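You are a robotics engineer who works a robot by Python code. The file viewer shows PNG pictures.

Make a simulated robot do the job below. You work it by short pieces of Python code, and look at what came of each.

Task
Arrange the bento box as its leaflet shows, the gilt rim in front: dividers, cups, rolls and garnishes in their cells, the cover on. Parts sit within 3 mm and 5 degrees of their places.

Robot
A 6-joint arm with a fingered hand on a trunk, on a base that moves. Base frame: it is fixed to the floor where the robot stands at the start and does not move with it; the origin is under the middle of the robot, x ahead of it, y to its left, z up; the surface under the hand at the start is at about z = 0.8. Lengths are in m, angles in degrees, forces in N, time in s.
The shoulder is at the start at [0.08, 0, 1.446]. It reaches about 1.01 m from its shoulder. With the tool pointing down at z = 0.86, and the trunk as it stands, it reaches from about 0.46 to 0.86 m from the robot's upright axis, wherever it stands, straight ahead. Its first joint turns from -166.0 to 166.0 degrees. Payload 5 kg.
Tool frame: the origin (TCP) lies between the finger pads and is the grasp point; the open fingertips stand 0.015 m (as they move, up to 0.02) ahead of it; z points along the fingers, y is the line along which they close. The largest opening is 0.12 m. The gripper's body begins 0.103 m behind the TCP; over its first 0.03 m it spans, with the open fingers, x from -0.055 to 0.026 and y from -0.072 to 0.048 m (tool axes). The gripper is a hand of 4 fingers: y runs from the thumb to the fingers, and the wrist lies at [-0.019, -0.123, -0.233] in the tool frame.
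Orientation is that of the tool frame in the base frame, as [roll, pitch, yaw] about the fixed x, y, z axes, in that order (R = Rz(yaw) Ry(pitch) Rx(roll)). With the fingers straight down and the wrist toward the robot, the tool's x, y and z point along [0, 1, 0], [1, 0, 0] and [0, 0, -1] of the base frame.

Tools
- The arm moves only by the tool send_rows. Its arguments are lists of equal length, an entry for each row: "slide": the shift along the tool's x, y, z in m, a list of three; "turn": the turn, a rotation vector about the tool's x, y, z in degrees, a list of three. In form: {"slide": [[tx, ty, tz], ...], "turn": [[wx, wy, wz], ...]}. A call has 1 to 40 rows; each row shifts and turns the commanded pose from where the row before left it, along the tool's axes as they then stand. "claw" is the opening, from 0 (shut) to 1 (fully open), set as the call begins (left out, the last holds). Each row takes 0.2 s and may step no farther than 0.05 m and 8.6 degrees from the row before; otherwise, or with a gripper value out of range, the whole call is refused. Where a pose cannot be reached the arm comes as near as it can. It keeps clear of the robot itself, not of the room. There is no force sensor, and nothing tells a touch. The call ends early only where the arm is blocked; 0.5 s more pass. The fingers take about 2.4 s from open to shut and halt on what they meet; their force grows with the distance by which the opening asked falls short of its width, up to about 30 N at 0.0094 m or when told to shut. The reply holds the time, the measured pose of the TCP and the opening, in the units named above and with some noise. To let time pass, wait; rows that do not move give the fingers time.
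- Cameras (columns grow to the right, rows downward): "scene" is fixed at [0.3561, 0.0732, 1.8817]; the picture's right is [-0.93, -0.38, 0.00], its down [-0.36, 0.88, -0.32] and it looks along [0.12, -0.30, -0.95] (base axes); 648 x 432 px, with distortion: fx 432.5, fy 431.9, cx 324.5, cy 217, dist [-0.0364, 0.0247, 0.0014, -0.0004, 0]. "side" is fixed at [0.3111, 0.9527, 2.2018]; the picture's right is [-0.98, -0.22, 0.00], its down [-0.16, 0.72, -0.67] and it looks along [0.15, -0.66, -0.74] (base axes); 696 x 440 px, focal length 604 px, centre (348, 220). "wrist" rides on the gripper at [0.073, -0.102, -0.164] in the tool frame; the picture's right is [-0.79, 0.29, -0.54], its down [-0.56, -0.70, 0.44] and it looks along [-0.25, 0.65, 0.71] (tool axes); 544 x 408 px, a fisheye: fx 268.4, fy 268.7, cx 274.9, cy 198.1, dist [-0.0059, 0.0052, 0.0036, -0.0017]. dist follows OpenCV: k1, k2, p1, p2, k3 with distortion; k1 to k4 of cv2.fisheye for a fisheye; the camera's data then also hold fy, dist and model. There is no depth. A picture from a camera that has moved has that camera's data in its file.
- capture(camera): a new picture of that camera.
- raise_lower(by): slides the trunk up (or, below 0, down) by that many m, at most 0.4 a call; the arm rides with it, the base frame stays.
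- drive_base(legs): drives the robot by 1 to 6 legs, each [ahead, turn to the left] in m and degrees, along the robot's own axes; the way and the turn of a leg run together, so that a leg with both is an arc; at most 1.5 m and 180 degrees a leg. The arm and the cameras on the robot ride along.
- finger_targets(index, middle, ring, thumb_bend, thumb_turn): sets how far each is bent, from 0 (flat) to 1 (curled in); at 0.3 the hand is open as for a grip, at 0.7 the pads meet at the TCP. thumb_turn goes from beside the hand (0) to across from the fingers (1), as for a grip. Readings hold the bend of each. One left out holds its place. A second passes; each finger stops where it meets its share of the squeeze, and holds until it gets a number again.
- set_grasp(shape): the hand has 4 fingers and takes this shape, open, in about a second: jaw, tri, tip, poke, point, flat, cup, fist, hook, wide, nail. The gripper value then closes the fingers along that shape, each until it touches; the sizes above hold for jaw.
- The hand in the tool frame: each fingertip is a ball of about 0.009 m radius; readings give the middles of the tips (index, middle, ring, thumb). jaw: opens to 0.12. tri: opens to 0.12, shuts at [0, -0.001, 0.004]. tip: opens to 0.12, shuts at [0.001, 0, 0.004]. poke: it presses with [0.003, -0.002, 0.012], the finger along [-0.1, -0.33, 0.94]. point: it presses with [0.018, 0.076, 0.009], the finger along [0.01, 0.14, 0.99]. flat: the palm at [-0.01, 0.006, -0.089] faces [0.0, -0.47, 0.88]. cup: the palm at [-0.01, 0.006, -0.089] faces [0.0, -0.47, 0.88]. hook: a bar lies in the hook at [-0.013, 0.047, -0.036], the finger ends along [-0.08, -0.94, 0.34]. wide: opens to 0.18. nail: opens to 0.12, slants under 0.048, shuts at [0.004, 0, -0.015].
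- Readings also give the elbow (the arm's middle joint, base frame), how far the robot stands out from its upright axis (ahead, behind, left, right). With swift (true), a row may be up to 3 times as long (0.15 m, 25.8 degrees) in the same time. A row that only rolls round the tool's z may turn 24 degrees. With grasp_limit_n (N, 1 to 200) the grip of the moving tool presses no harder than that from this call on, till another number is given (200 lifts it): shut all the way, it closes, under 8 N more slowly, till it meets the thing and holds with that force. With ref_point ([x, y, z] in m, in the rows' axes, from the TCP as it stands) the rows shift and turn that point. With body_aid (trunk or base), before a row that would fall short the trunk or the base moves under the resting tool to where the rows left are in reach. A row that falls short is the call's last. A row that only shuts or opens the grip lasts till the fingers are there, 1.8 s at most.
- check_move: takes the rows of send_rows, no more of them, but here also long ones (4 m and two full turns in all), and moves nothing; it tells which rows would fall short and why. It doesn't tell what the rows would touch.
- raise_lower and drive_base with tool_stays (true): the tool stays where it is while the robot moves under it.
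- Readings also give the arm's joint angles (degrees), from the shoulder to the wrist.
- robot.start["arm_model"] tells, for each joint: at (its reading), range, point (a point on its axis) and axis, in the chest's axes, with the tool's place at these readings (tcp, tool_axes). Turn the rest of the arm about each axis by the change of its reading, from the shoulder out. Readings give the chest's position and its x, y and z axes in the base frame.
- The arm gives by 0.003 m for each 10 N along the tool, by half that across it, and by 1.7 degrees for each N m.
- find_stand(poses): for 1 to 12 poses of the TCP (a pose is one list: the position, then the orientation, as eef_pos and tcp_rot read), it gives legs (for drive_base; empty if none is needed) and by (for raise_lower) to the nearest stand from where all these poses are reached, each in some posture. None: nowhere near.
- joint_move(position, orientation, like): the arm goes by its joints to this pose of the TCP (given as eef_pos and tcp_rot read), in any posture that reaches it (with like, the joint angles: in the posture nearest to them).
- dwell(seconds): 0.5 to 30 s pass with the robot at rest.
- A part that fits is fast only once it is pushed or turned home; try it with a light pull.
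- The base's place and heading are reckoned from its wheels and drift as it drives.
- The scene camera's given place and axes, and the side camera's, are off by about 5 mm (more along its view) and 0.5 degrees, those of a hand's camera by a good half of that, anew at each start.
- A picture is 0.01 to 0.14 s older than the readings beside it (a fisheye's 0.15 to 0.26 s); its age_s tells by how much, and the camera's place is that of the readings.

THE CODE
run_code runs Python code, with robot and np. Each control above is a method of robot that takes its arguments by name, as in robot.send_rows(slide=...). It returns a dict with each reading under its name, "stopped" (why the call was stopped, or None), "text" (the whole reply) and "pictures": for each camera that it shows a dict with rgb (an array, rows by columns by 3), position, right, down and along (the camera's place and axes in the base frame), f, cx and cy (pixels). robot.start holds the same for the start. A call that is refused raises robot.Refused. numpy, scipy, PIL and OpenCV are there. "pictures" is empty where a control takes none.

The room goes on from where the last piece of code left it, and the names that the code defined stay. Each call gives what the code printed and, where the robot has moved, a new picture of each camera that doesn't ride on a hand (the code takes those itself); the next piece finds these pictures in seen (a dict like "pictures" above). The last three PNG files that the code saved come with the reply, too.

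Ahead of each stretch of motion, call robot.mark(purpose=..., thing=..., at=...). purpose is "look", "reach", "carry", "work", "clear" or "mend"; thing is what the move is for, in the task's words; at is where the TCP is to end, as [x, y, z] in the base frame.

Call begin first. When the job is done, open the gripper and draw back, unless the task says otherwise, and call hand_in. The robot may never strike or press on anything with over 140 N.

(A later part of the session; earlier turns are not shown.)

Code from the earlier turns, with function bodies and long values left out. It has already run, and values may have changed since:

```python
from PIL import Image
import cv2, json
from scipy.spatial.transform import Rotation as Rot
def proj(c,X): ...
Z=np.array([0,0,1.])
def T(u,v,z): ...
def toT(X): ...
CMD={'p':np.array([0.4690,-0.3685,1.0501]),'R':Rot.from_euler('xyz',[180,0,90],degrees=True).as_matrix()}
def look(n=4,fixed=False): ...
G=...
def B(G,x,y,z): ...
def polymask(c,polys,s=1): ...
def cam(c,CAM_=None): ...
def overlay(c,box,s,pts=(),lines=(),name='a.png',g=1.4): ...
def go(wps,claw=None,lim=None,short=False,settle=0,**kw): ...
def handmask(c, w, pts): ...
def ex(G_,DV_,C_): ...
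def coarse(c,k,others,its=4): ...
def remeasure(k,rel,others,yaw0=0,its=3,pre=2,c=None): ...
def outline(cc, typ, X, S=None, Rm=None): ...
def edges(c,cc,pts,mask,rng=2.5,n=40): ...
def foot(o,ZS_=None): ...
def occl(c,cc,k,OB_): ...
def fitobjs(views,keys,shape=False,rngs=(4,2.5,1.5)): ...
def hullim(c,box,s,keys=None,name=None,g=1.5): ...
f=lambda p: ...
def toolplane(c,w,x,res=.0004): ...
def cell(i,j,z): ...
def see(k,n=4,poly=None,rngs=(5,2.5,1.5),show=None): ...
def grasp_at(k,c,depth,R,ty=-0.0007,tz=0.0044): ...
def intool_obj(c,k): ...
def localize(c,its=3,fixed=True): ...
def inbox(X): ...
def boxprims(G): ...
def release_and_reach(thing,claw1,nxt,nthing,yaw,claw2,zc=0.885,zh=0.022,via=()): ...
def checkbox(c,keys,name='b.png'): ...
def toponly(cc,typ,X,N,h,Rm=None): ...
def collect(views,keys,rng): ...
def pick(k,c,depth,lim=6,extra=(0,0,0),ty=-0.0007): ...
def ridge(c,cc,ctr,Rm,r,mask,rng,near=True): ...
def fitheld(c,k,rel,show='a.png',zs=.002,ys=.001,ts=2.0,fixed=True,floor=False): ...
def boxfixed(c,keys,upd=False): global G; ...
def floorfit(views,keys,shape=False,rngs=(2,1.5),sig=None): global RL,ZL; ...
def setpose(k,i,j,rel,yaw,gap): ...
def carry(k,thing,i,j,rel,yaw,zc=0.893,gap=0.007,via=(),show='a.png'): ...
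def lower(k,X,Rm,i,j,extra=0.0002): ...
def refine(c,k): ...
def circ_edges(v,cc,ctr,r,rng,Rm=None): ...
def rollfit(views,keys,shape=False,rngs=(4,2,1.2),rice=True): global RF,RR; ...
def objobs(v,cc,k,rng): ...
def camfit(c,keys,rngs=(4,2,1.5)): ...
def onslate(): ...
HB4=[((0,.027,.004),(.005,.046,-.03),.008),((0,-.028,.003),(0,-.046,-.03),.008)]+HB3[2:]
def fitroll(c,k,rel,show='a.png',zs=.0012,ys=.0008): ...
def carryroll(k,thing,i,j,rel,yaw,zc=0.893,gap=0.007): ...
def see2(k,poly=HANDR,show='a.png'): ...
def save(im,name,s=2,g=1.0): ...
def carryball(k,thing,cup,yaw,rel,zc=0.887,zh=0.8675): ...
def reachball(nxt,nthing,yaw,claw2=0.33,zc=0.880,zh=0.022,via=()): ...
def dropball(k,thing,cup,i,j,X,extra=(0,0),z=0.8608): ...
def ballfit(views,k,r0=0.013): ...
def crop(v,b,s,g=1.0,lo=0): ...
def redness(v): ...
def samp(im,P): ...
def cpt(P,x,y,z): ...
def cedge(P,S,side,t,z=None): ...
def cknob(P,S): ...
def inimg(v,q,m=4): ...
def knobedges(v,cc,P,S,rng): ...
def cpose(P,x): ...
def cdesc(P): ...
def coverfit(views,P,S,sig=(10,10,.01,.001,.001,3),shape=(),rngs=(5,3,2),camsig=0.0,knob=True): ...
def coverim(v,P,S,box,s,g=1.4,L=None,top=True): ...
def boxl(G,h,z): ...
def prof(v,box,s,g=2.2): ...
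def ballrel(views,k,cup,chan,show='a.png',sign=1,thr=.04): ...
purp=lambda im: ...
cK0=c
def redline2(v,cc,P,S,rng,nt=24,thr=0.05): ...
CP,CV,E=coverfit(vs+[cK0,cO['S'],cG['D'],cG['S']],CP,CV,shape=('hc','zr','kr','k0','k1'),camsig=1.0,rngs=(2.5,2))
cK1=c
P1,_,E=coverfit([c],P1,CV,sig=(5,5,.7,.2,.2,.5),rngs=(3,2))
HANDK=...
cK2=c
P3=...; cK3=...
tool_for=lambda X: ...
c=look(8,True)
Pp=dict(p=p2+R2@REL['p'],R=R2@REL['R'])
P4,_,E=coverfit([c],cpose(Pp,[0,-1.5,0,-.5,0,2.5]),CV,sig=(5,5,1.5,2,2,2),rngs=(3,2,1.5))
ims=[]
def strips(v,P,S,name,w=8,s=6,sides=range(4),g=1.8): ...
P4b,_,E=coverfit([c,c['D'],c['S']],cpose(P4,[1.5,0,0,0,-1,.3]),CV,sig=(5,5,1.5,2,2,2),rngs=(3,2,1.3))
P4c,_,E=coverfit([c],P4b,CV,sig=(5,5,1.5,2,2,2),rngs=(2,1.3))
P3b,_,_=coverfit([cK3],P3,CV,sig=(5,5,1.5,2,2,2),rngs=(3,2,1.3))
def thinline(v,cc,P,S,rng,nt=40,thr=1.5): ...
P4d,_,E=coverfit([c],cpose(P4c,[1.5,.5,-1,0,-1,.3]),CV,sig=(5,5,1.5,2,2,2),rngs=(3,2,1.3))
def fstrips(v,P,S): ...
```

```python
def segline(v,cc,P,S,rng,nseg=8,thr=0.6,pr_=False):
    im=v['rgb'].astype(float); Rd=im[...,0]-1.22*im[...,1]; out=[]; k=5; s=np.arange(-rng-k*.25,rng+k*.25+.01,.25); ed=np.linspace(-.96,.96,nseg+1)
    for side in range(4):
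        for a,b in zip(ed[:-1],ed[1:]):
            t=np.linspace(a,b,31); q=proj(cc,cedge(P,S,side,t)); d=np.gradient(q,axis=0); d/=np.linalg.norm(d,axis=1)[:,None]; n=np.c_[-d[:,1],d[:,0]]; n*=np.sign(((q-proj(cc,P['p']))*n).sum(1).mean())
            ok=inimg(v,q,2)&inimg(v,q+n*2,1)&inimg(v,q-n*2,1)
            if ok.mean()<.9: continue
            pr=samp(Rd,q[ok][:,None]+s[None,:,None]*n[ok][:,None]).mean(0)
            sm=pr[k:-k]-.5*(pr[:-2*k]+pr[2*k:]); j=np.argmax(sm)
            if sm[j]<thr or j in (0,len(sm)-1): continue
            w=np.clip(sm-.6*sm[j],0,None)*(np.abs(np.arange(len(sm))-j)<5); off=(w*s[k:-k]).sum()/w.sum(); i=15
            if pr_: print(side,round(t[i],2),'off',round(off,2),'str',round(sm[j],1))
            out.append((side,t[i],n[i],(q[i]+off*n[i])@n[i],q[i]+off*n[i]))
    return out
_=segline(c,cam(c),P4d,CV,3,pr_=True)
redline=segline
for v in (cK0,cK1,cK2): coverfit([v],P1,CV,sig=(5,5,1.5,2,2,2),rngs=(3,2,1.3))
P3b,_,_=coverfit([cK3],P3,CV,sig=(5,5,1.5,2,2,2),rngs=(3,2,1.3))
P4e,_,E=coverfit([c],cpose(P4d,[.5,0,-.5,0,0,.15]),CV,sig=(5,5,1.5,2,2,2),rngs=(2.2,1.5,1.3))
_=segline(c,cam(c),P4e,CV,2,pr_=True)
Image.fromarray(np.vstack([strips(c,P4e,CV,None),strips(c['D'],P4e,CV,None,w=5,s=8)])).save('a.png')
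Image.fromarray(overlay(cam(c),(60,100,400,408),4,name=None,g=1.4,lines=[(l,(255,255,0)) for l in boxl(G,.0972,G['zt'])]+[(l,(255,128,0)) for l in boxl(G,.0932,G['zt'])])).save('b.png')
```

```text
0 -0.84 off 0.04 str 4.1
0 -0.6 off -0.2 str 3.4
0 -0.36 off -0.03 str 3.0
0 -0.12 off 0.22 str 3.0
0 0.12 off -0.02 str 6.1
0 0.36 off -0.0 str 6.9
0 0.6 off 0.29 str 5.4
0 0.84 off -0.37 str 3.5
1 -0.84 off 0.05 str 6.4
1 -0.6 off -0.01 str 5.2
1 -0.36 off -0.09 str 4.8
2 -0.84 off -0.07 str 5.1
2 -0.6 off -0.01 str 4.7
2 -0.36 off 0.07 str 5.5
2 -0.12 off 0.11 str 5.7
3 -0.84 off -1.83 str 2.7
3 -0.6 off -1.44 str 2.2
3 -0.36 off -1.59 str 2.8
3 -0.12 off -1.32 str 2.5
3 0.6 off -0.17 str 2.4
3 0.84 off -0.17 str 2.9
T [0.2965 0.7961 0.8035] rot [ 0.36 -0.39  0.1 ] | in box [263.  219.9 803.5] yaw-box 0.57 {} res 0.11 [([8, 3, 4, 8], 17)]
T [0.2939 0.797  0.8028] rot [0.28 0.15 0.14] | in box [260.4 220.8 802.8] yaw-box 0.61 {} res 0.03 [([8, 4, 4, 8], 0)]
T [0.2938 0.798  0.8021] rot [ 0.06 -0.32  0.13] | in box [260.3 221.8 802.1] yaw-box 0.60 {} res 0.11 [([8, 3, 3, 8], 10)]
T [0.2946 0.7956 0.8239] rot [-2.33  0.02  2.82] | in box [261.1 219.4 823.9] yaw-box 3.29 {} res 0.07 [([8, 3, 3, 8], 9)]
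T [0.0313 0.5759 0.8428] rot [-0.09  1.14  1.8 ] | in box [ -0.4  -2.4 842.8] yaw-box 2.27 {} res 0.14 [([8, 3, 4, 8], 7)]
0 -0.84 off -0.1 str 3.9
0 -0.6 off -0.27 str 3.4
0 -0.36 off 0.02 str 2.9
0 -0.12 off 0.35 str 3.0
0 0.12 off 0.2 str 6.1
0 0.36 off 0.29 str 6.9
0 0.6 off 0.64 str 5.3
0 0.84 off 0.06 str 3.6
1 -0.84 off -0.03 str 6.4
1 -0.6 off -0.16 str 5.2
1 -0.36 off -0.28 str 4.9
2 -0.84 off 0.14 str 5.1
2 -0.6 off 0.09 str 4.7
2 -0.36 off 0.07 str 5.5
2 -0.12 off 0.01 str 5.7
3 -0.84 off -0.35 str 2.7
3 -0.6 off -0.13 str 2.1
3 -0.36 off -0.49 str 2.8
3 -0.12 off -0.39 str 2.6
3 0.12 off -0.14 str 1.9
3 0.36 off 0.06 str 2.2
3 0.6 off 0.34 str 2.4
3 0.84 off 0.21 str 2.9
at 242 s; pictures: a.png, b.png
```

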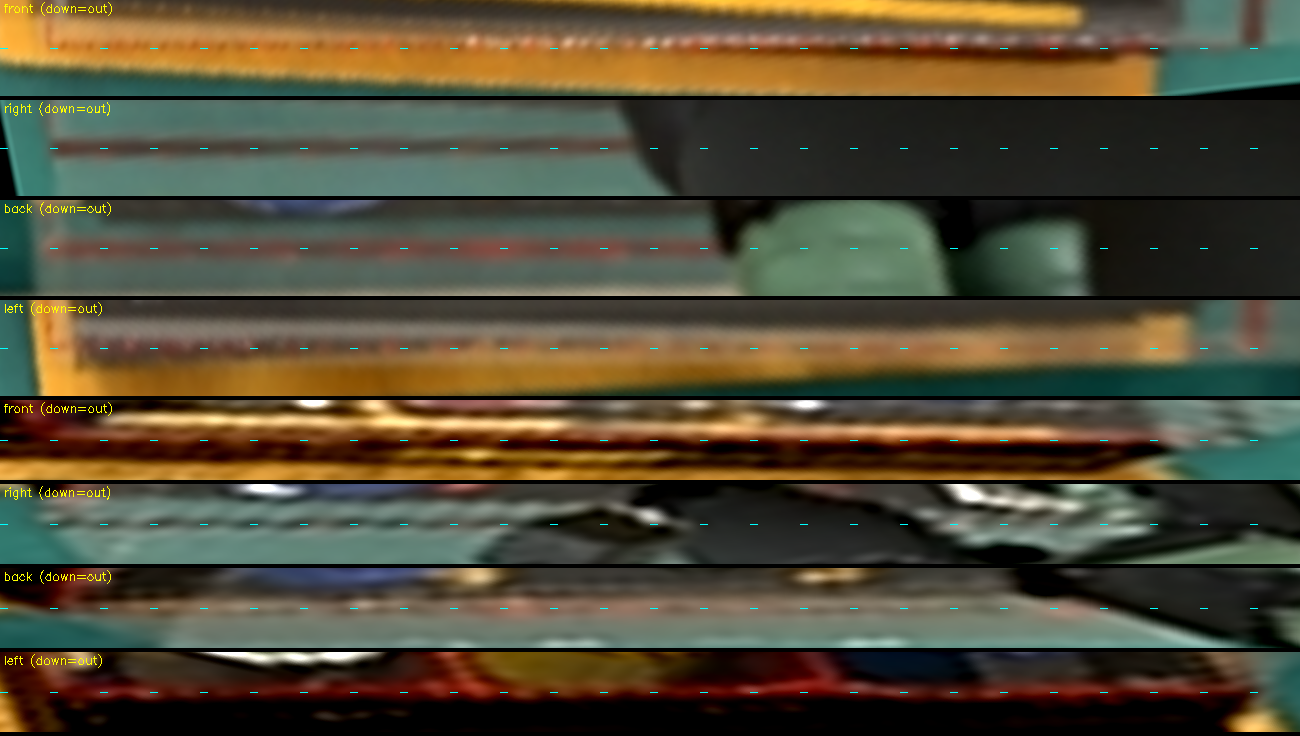

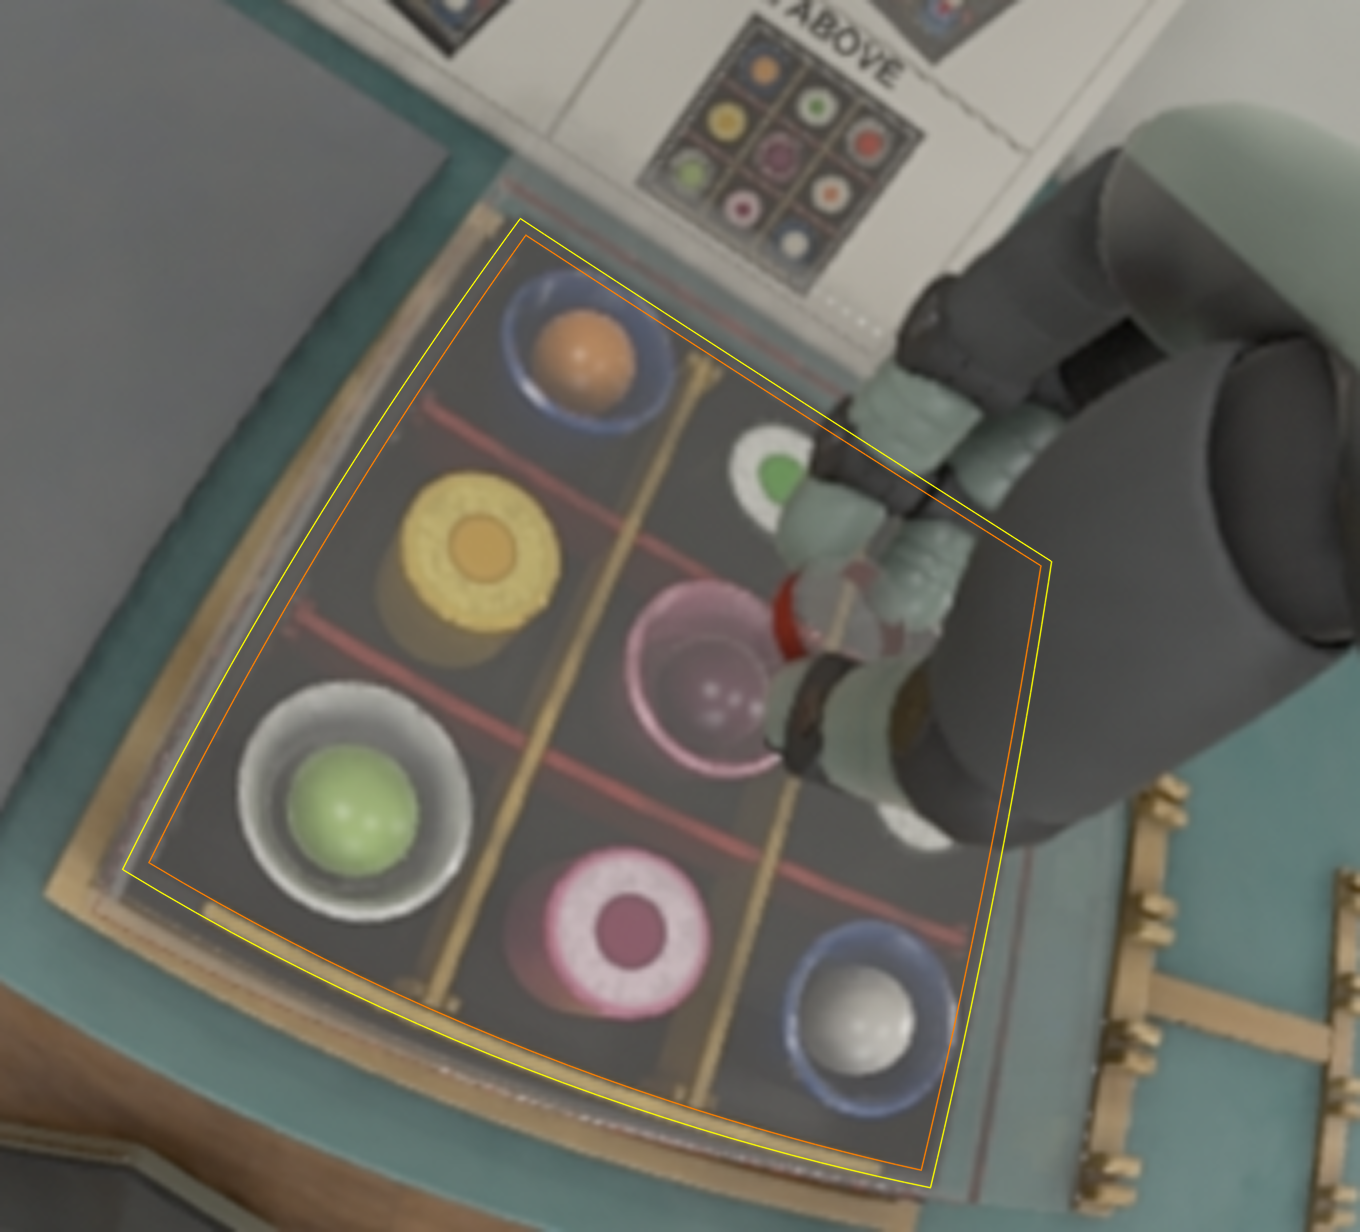

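```python
def cover_to(P,z,dx=0,dy=0,yb=0.1):
    Rk=Rot.from_rotvec(Z*(G['bth']+yb),degrees=True).as_matrix()@P['R'].T
    return B(G,dx,dy,z)+Rk@(CMD['p']-P['p']),Rk@CMD['R']
def seecover(Pg,show=True):
    global redline
    c=look(8,True); c['mask']=polymask(c,[HANDK]); localize(c); redline=segline
    P,_,E=coverfit([c],Pg,CV,sig=(5,5,1.2,2,2,2),rngs=(3,2,1.3))
    if show:
        Image.fromarray(np.vstack([strips(c,P,CV,None),strips(c['D'],P,CV,None,w=5,s=8)])).save('a.png')
        Image.fromarray(crop(c,(60,100,400,408),4,2.2,30)).save('b.png')
    return c,P
pn,Rn=cover_to(P4e,0.8385); print(np.round(toT(pn-CMD['p'])*1000,1))
go([(pn,Rn)],vmax=.003,acc=.002,wmax=1.0,settle=2)
cK5,P5=seecover(dict(p=B(G,0,0,.839),R=Rot.from_rotvec(Z*(G['bth']+.2),degrees=True).as_matrix()))
```

```text
[-0.7  2.4 -4.3]
t 243.5 stop None | T [0.0317 0.5799 0.8981] err(mm) [ 0.9 -1.2  1.4] rot err [ 0.03  0.08 -0.23] gap 0.0136 chest z 1.3536
   tips [[0.0114, 0.0156, 0.0058], [-0.0117, 0.0146, 0.0046], [-0.0332, -0.0054, -0.0773], [-0.0004, -0.0198, 0.0045]] q [30.5, 5.9, 0.0, 120.5, 1.5, -87.1, -3.7]
box [0.0313, 0.5784, -0.6912] cam [-3.2  0.9  0.2 -0.4  0.1 -0.4] rms 0.8 47
T [0.0305 0.5787 0.8388] rot [ 0.63 -0.07 -1.61] | in box [ -0.7   0.3 838.8] yaw-box -0.92 {} res 0.18 [([8, 3, 4, 8], 8)]
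at 244 s; pictures: scene, side, a.png, b.png
```

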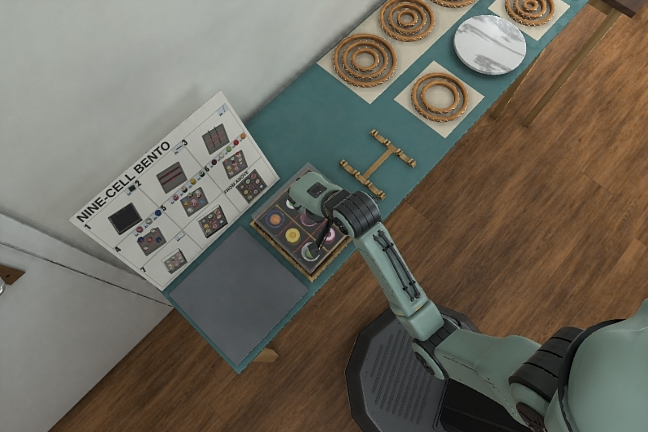

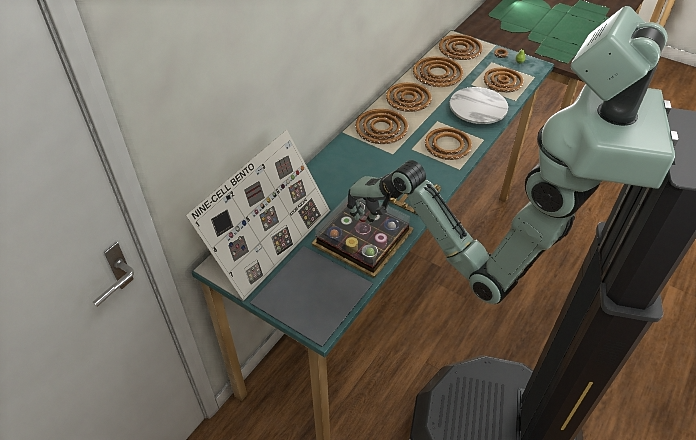

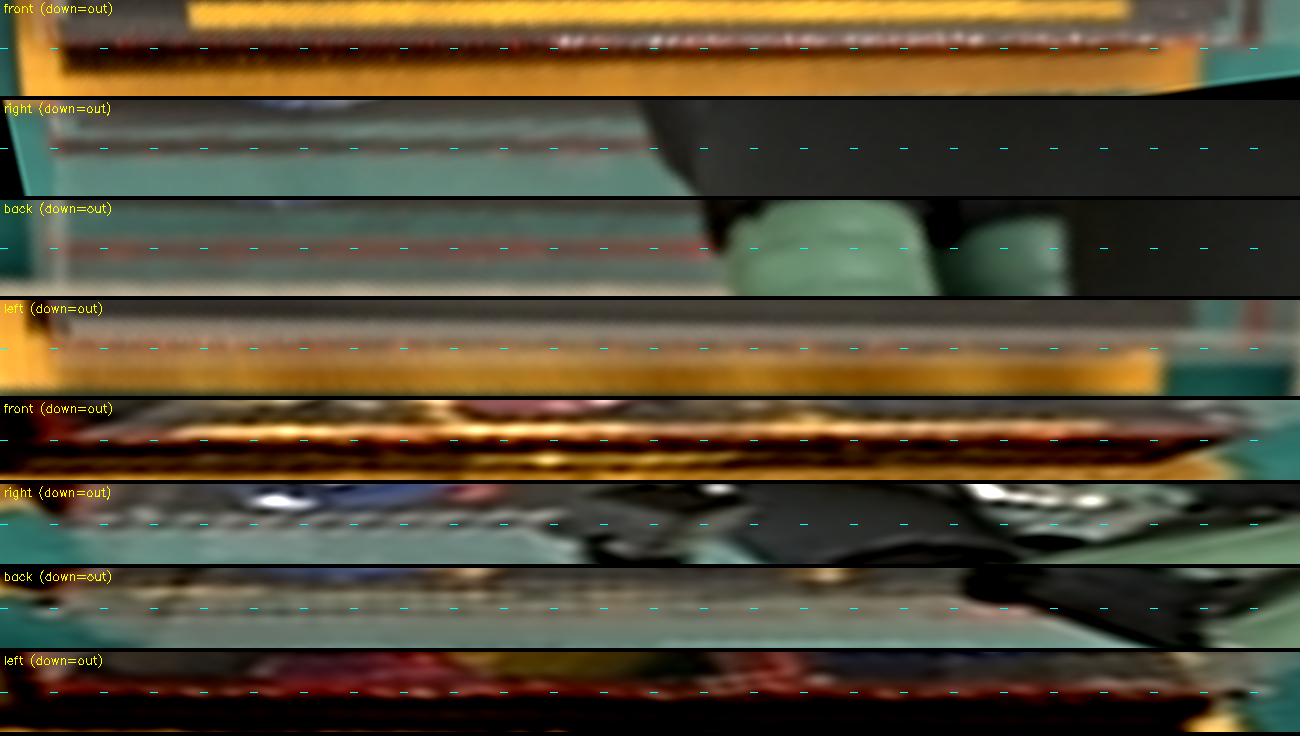

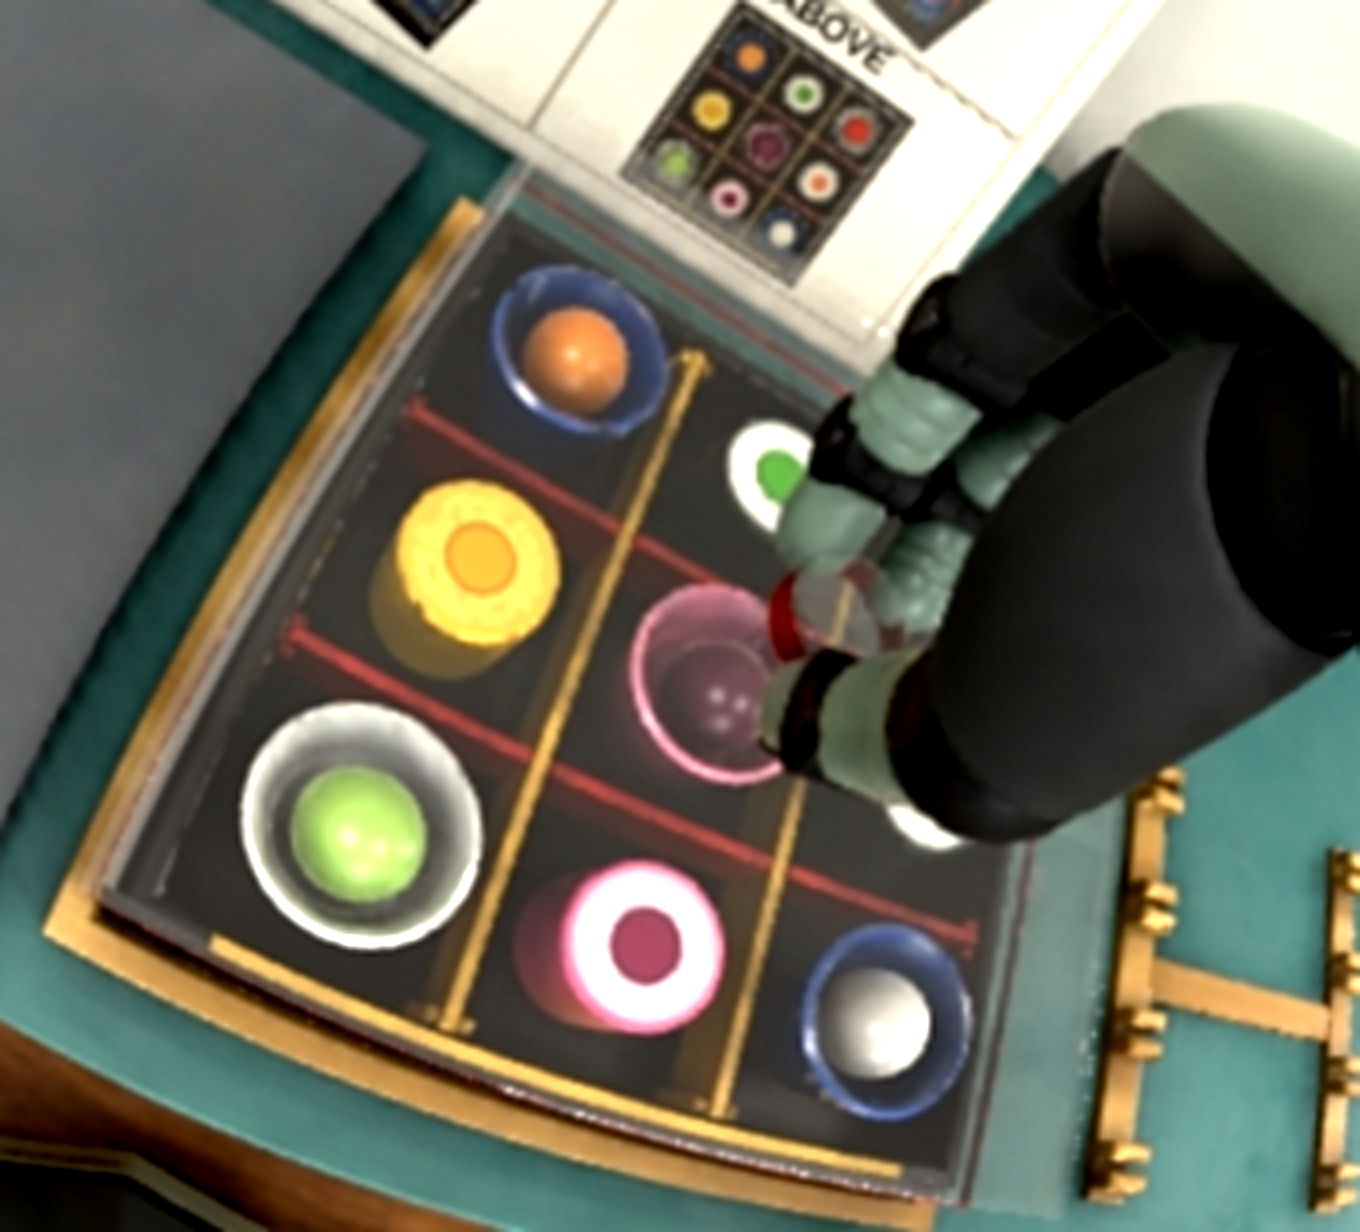

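```python
cK6,P6=seecover(P5)
d=np.abs(cK6['rgb']-cK5['rgb']).mean(2); Image.fromarray(np.clip(cv2.resize(d,None,fx=2,fy=2)*12,0,255).astype(np.uint8)).save('c.png')
_=segline(cK6,cam(cK6),P6,CV,2,pr_=True)
```

```text
box [0.0313, 0.5784, -0.7009] cam [-3.2  1.1  0.2 -0.4  0.2 -0.4] rms 0.82 48
T [0.0306 0.5787 0.8388] rot [ 0.65 -0.07 -1.61] | in box [ -0.7   0.3 838.8] yaw-box -0.91 {} res 0.19 [([8, 3, 4, 8], 8)]
0 -0.84 off -0.06 str 3.7
0 -0.6 off 0.04 str 3.5
0 -0.36 off 0.01 str 3.4
0 -0.12 off 0.54 str 4.3
0 0.12 off 0.54 str 6.0
0 0.36 off 0.42 str 6.9
0 0.6 off 0.22 str 7.2
0 0.84 off -0.07 str 4.6
1 -0.84 off -0.12 str 5.4
1 -0.6 off -0.23 str 4.9
1 -0.36 off -0.36 str 4.5
2 -0.84 off 0.22 str 4.5
2 -0.6 off 0.18 str 4.3
2 -0.36 off 0.09 str 4.7
2 -0.12 off 0.03 str 5.0
3 -0.84 off -0.3 str 3.2
3 -0.6 off -0.25 str 3.0
3 -0.36 off -0.44 str 2.6
3 -0.12 off -0.27 str 2.1
3 0.12 off -0.19 str 2.4
3 0.36 off 0.04 str 2.2
3 0.6 off 0.06 str 1.7
3 0.84 off 0.01 str 1.7
at 244 s; pictures: a.png, b.png, c.png
```

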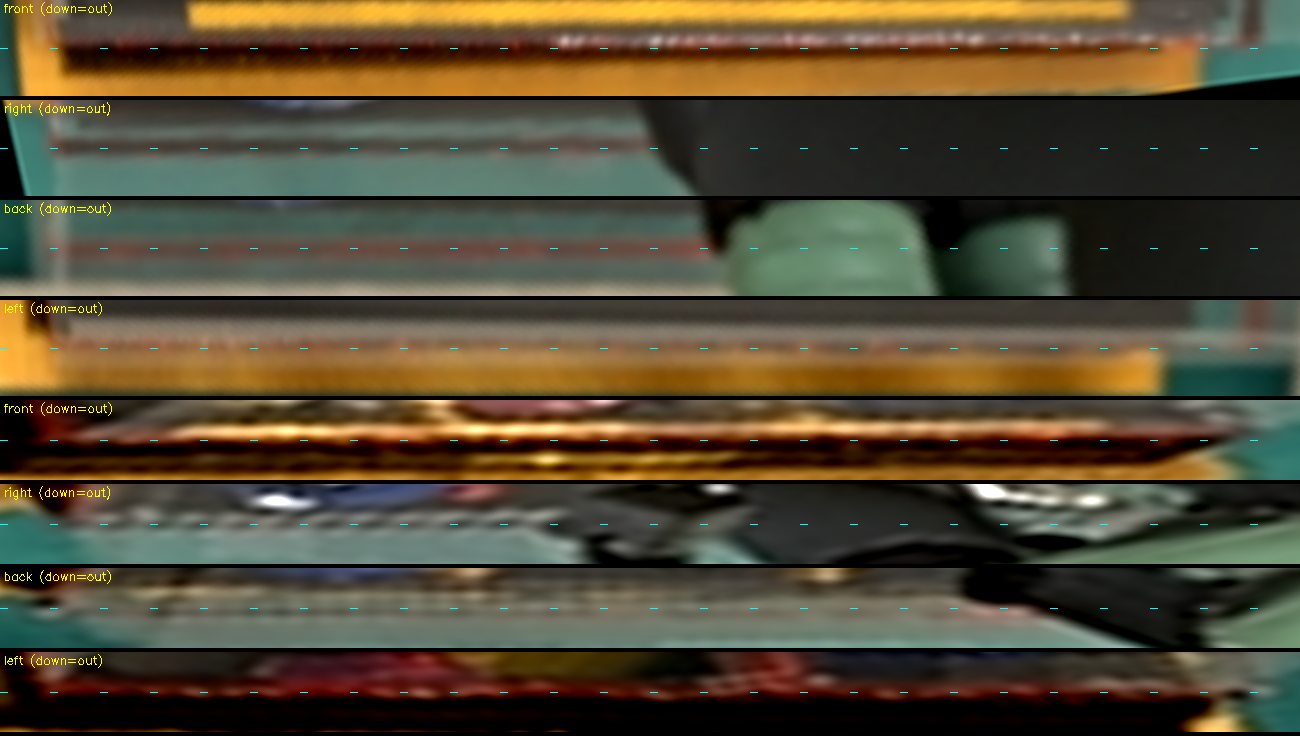

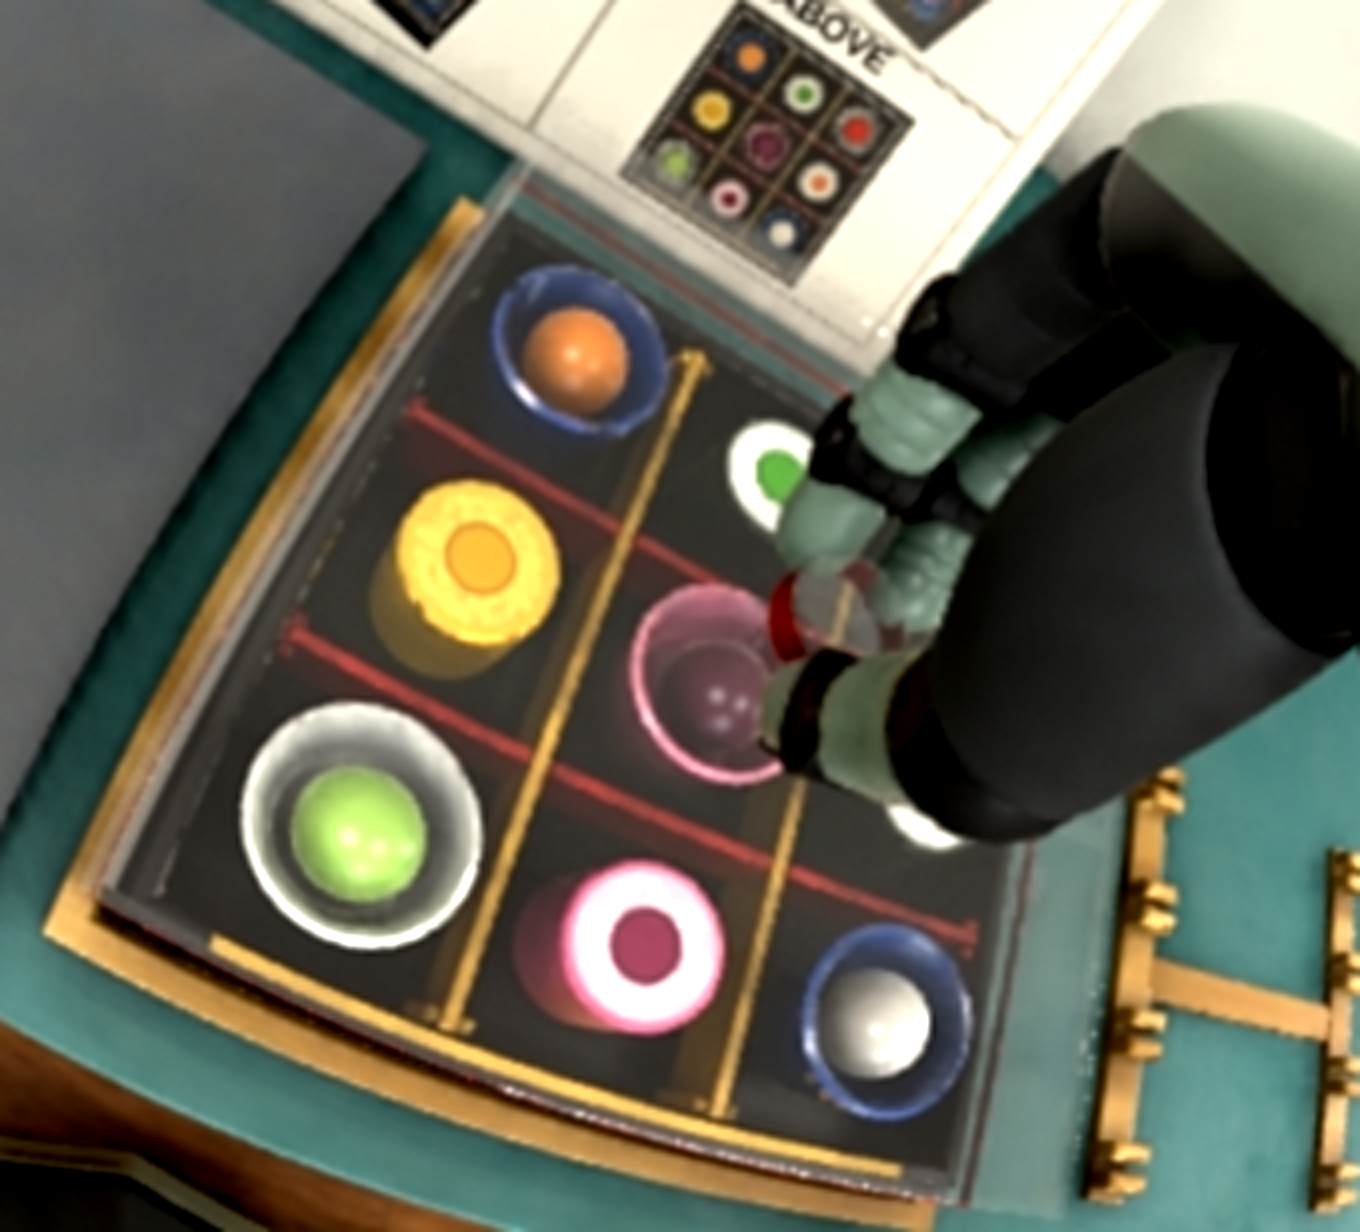

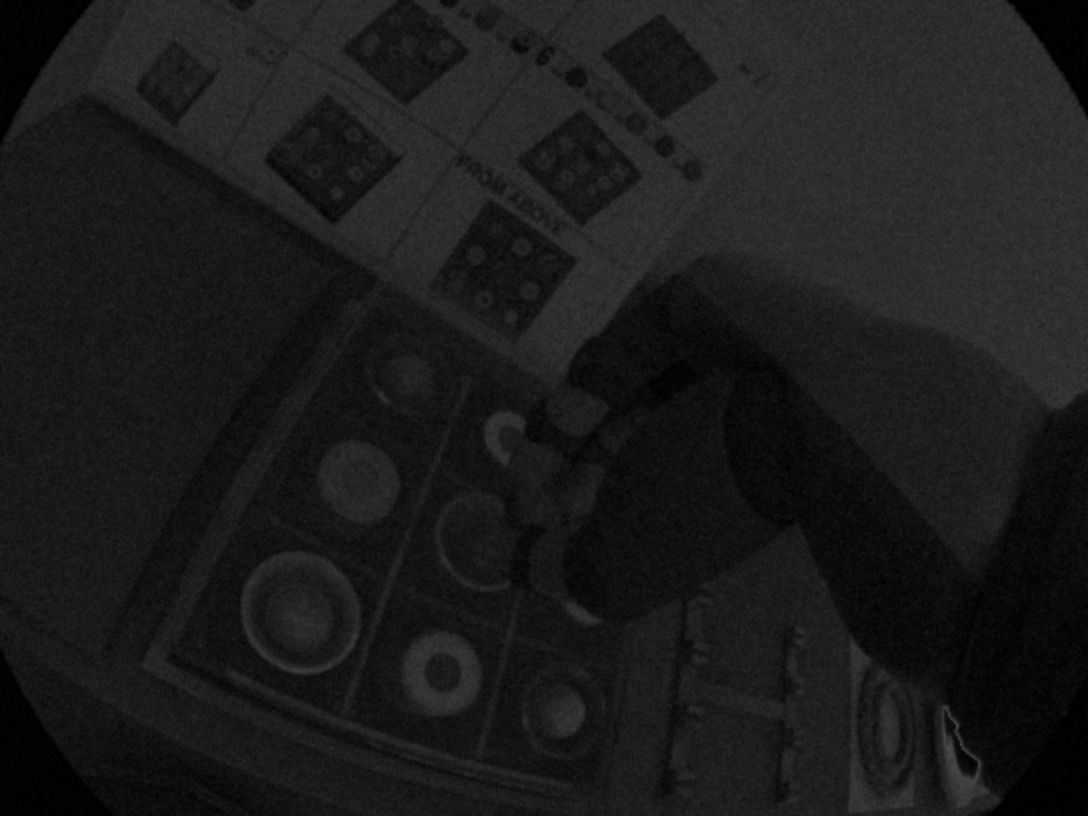

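```python
G.update(bu=0.0314,bv=0.5787,bth=-0.47)
c=dict(cK6); c['rgb']=(cK5['rgb']+cK6['rgb'])/2; c.pop('red',None)
localize(c,fixed=False)
def linefit(v,A,Bp,chan,n=8,rng=3):
    # offsets (mm, to the left of A->B in the horizontal plane) of a bright band's middle
    cc=cam(v); d=(Bp-A)/np.linalg.norm(Bp-A); nn=np.cross(Z,d); o=np.arange(-rng-3,rng+3.01,.1); res=[]
    for a in np.linspace(0,1,n):
        X=A+(Bp-A)*a+np.linspace(-.004,.004,9)[:,None,None]*d+o[None,:,None]*.001*nn; q=proj(cc,X.reshape(-1,3))
        if not inimg(v,q,1).all(): continue
        pr=samp(chan,q).reshape(9,-1).mean(0); m=pr.max(); lo=np.percentile(pr,20); w=pr>(m+lo)/2; res.append((round(float(a),2),round(float(o[w].mean()),2),round(w.sum()*.1,1)))
    return res
im=c['rgb']; Ye=im[...,0]+im[...,1]-2*im[...,2]; Re=im[...,0]-im[...,1]
print('gilt',linefit(c,B(G,-.074,-G['gv'],G['zt']),B(G,.074,-G['gv'],G['zt']),Ye,rng=1))
for sx in (-1,1): print('yellow',sx,linefit(c,B(G,sx*G['pitch']/2,-.082,.8338),B(G,sx*G['pitch']/2,.082,.8338),Ye,rng=1))
for sy in (-1,1): print('red',sy,linefit(c,B(G,-.082,sy*G['pitch']/2,.8338),B(G,.082,sy*G['pitch']/2,.8338),Re,rng=1))
P6,_,E=coverfit([c],P6,CV,sig=(5,5,1.2,2,2,2),rngs=(2,1.3))
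Pn=dict(p=B(G,0,0,.8388),R=Rot.from_rotvec(Z*G['bth'],degrees=True).as_matrix())
Image.fromarray(strips(c,Pn,CV,None,w=9,s=12,g=2.2)).save('a.png')
```

```text
box [0.0314, 0.5787, -0.47] cam [-3.   1.   0.5  0.2 -0.4 -2.4] rms 1.01 46
gilt [(0.0, -0.15, np.float64(3.4)), (0.14, -0.2, np.float64(3.3)), (0.29, -0.15, np.float64(2.8)), (0.43, -0.2, np.float64(3.5)), (0.57, -0.3, np.float64(3.5)), (0.71, -0.35, np.float64(3.0)), (0.86, -0.35, np.float64(3.6)), (1.0, -0.4, np.float64(3.7))]
yellow -1 [(0.0, 0.1, np.float64(3.3)), (0.14, 0.05, np.float64(3.4)), (0.29, 0.1, np.float64(3.5)), (0.43, 0.25, np.float64(3.4)), (0.57, 0.3, np.float64(3.5)), (0.71, 0.3, np.float64(3.5)), (0.86, 0.3, np.float64(3.7)), (1.0, 0.35, np.float64(3.8))]
yellow 1 [(0.0, 0.55, np.float64(3.8)), (0.14, 0.55, np.float64(3.8)), (0.29, 0.3, np.float64(3.7)), (0.71, 0.65, np.float64(3.8))]
red -1 [(0.0, 0.25, np.float64(3.4)), (0.14, 0.2, np.float64(3.5)), (0.29, 0.3, np.float64(3.5)), (0.43, 0.0, np.float64(3.5)), (0.57, -0.1, np.float64(3.5)), (0.71, -0.05, np.float64(3.6)), (0.86, -0.1, np.float64(3.7)), (1.0, -0.3, np.float64(3.9))]
red 1 [(0.0, -0.5, np.float64(3.7)), (0.14, -0.75, np.float64(4.0)), (0.29, -0.6, np.float64(3.7)), (0.43, -1.45, np.float64(5.2)), (0.57, -1.3, np.float64(5.1))]
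T [0.0307 0.579  0.8388] rot [ 0.59 -0.15 -1.42] | in box [ -0.7   0.3 838.8] yaw-box -0.95 {} res 0.18 [([8, 3, 4, 8], 8)]
at 244 s; pictures: a.png
```

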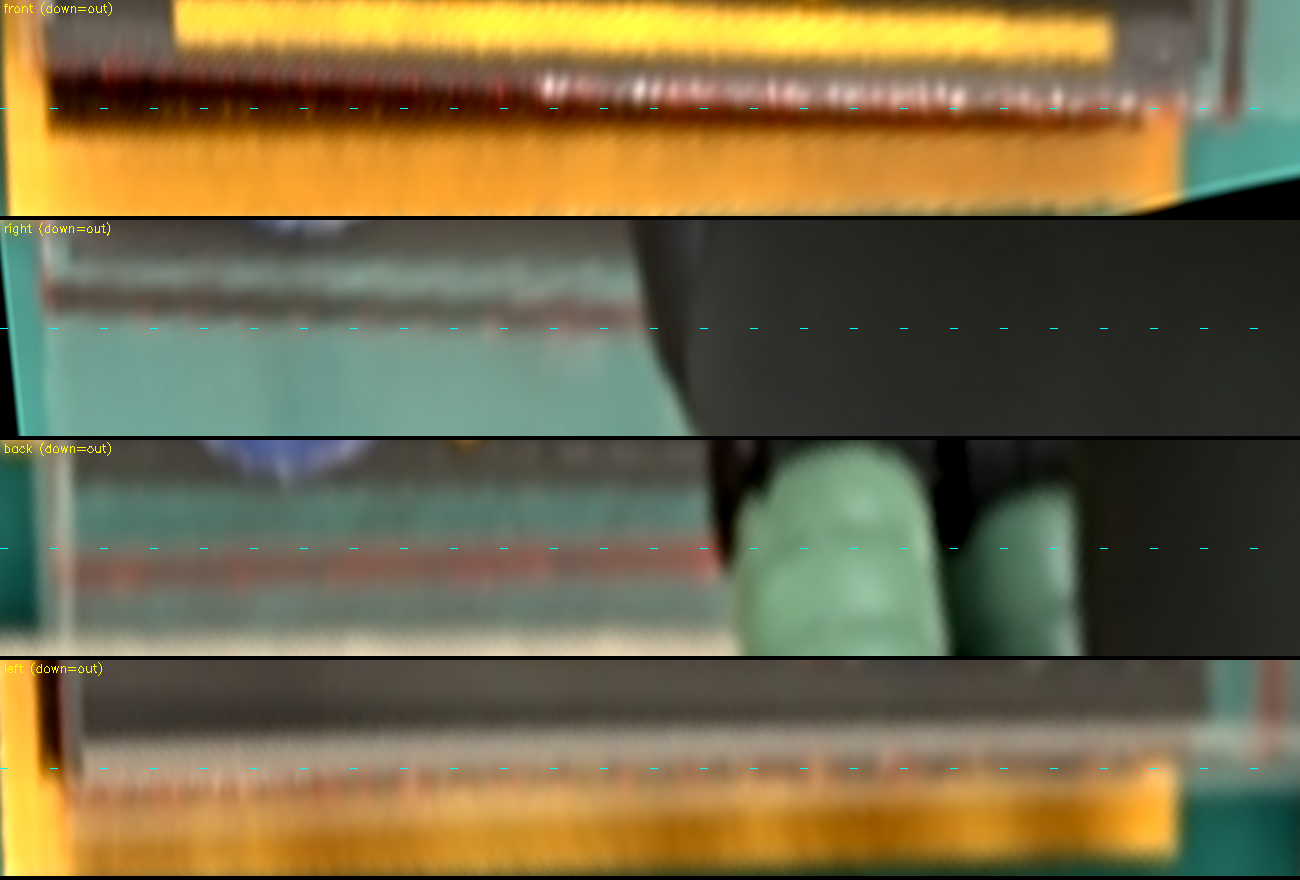

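```python
Pm=dict(p=B(G,-.0007,.0009,.8388),R=Rot.from_rotvec(T(.45,-.1,G['bth']-.8),degrees=True).as_matrix())
pn,Rn=cover_to(Pm,0.8372,yb=0); print(np.round(toT(pn-CMD['p'])*1000,1))
go([(pn,Rn)],vmax=.001,acc=.0005,wmax=.25,settle=2)
Pn=dict(p=B(G,0,0,.8372),R=Rot.from_rotvec(Z*G['bth'],degrees=True).as_matrix())
def seecover(Pg):
    c=look(8,True); c['mask']=polymask(c,[HANDK]); localize(c,fixed=False)
    P,_,E=coverfit([c],Pg,CV,sig=(5,5,1.2,2,2,2),rngs=(3,2,1.3))
    Image.fromarray(strips(c,Pg,CV,None,w=9,s=12,g=2.2)).save('a.png'); Image.fromarray(crop(c,(60,100,400,408),4,2.2,30)).save('b.png')
    return c,P
cK7,P7=seecover(Pn)
```

```text
[ 0.8 -0.5 -1.6]
t 245.2 stop None | T [0.034  0.5792 0.8962] err(mm) [ 2.5 -1.3  1.1] rot err [-0.24 -0.17 -0.04] gap 0.0136 chest z 1.3536
   tips [[0.0114, 0.0156, 0.0058], [-0.0117, 0.0146, 0.0046], [-0.0332, -0.0054, -0.0773], [-0.0004, -0.0198, 0.0045]] q [31.0, 6.4, 0.0, 120.0, 2.4, -87.8, -4.9]
box [0.0314, 0.5787, -0.47] cam [-2.5 -0.2 -0.9 -0.5  0.1  0.1] rms 0.82 47
T [0.0321 0.5782 0.8377] rot [ 0.2   0.39 -0.13] | in box [  0.7  -0.5 837.7] yaw-box 0.34 {} res 0.12 [([8, 3, 4, 8], 7)]
at 245 s; pictures: scene, side, a.png, b.png
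```

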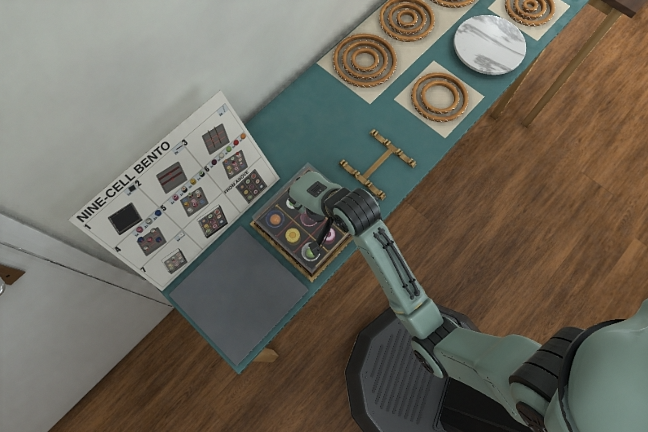

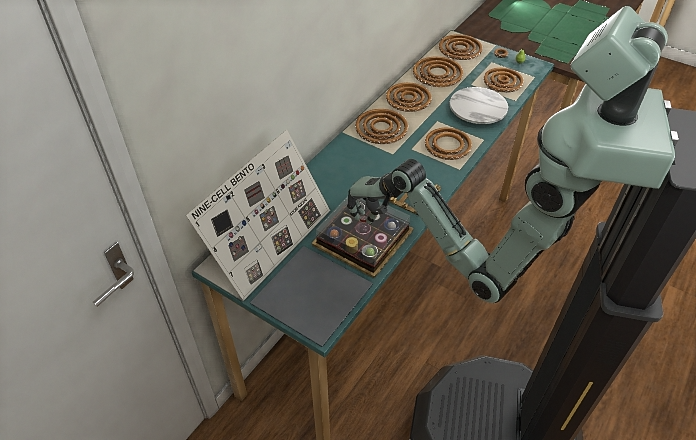

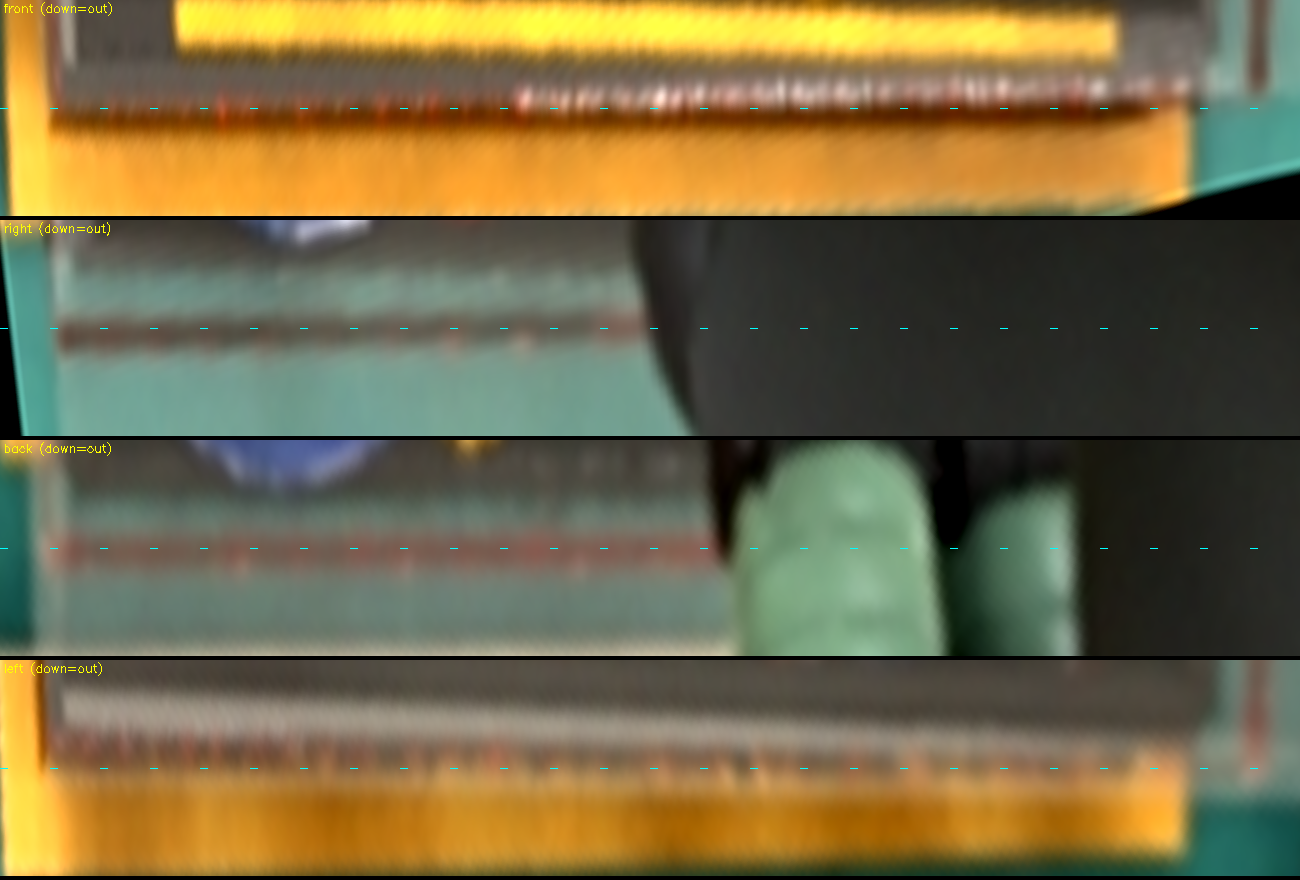

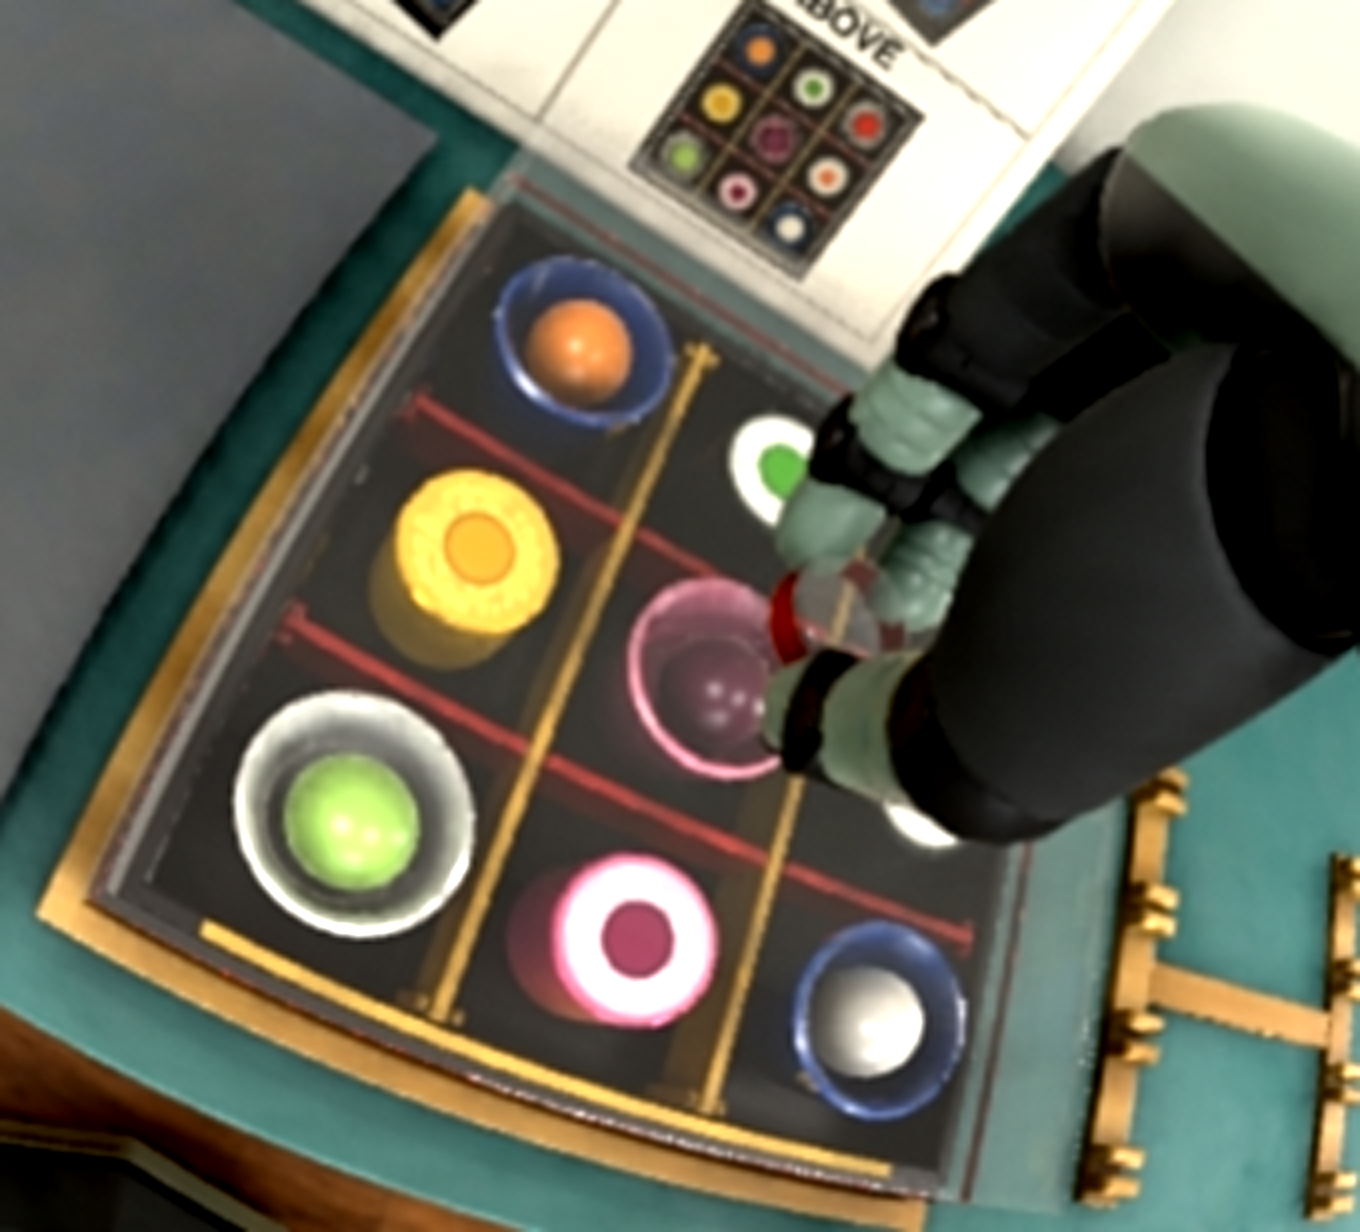

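```python
Pm=dict(p=B(G,.0005,.0001,.8377),R=Rot.from_rotvec(T(.1,.2,G['bth']+.36),degrees=True).as_matrix())
p1,Rn=cover_to(Pm,0.8365,yb=0); p2_,_=cover_to(Pm,0.8305,yb=0); print(np.round(toT(p2_-CMD['p'])*1000,1))
go([(p1,Rn),(p2_,Rn)],vmax=.0012,acc=.0005,wmax=.25,blend=.001,settle=2)
Pn=dict(p=B(G,0,0,.831),R=Rot.from_rotvec(Z*G['bth'],degrees=True).as_matrix())
cK8,P8=seecover(Pn)
```

```text
[-0.7  0.  -7.2]
t 247.5 stop None | T [0.0321 0.5805 0.8884] err(mm) [ 1.2 -0.   0.6] rot err [-0.23  0.14 -0.18] gap 0.0136 chest z 1.3536
   tips [[0.0114, 0.0156, 0.0058], [-0.0117, 0.0146, 0.0046], [-0.0332, -0.0054, -0.0773], [-0.0004, -0.0198, 0.0045]] q [30.5, 5.9, 0.0, 119.3, 1.7, -86.7, -4.2]
box [0.0314, 0.5787, -0.47] cam [-0.2 -0.6  0.1  0.2  0.6 -0.8] rms 0.97 46
T [0.031  0.5784 0.8308] rot [ 0.02 -0.23 -0.58] | in box [ -0.4  -0.3 830.8] yaw-box -0.11 {} res 0.09 [([8, 2, 4, 8], 6)]
at 248 s; pictures: scene, side, a.png, b.png
```

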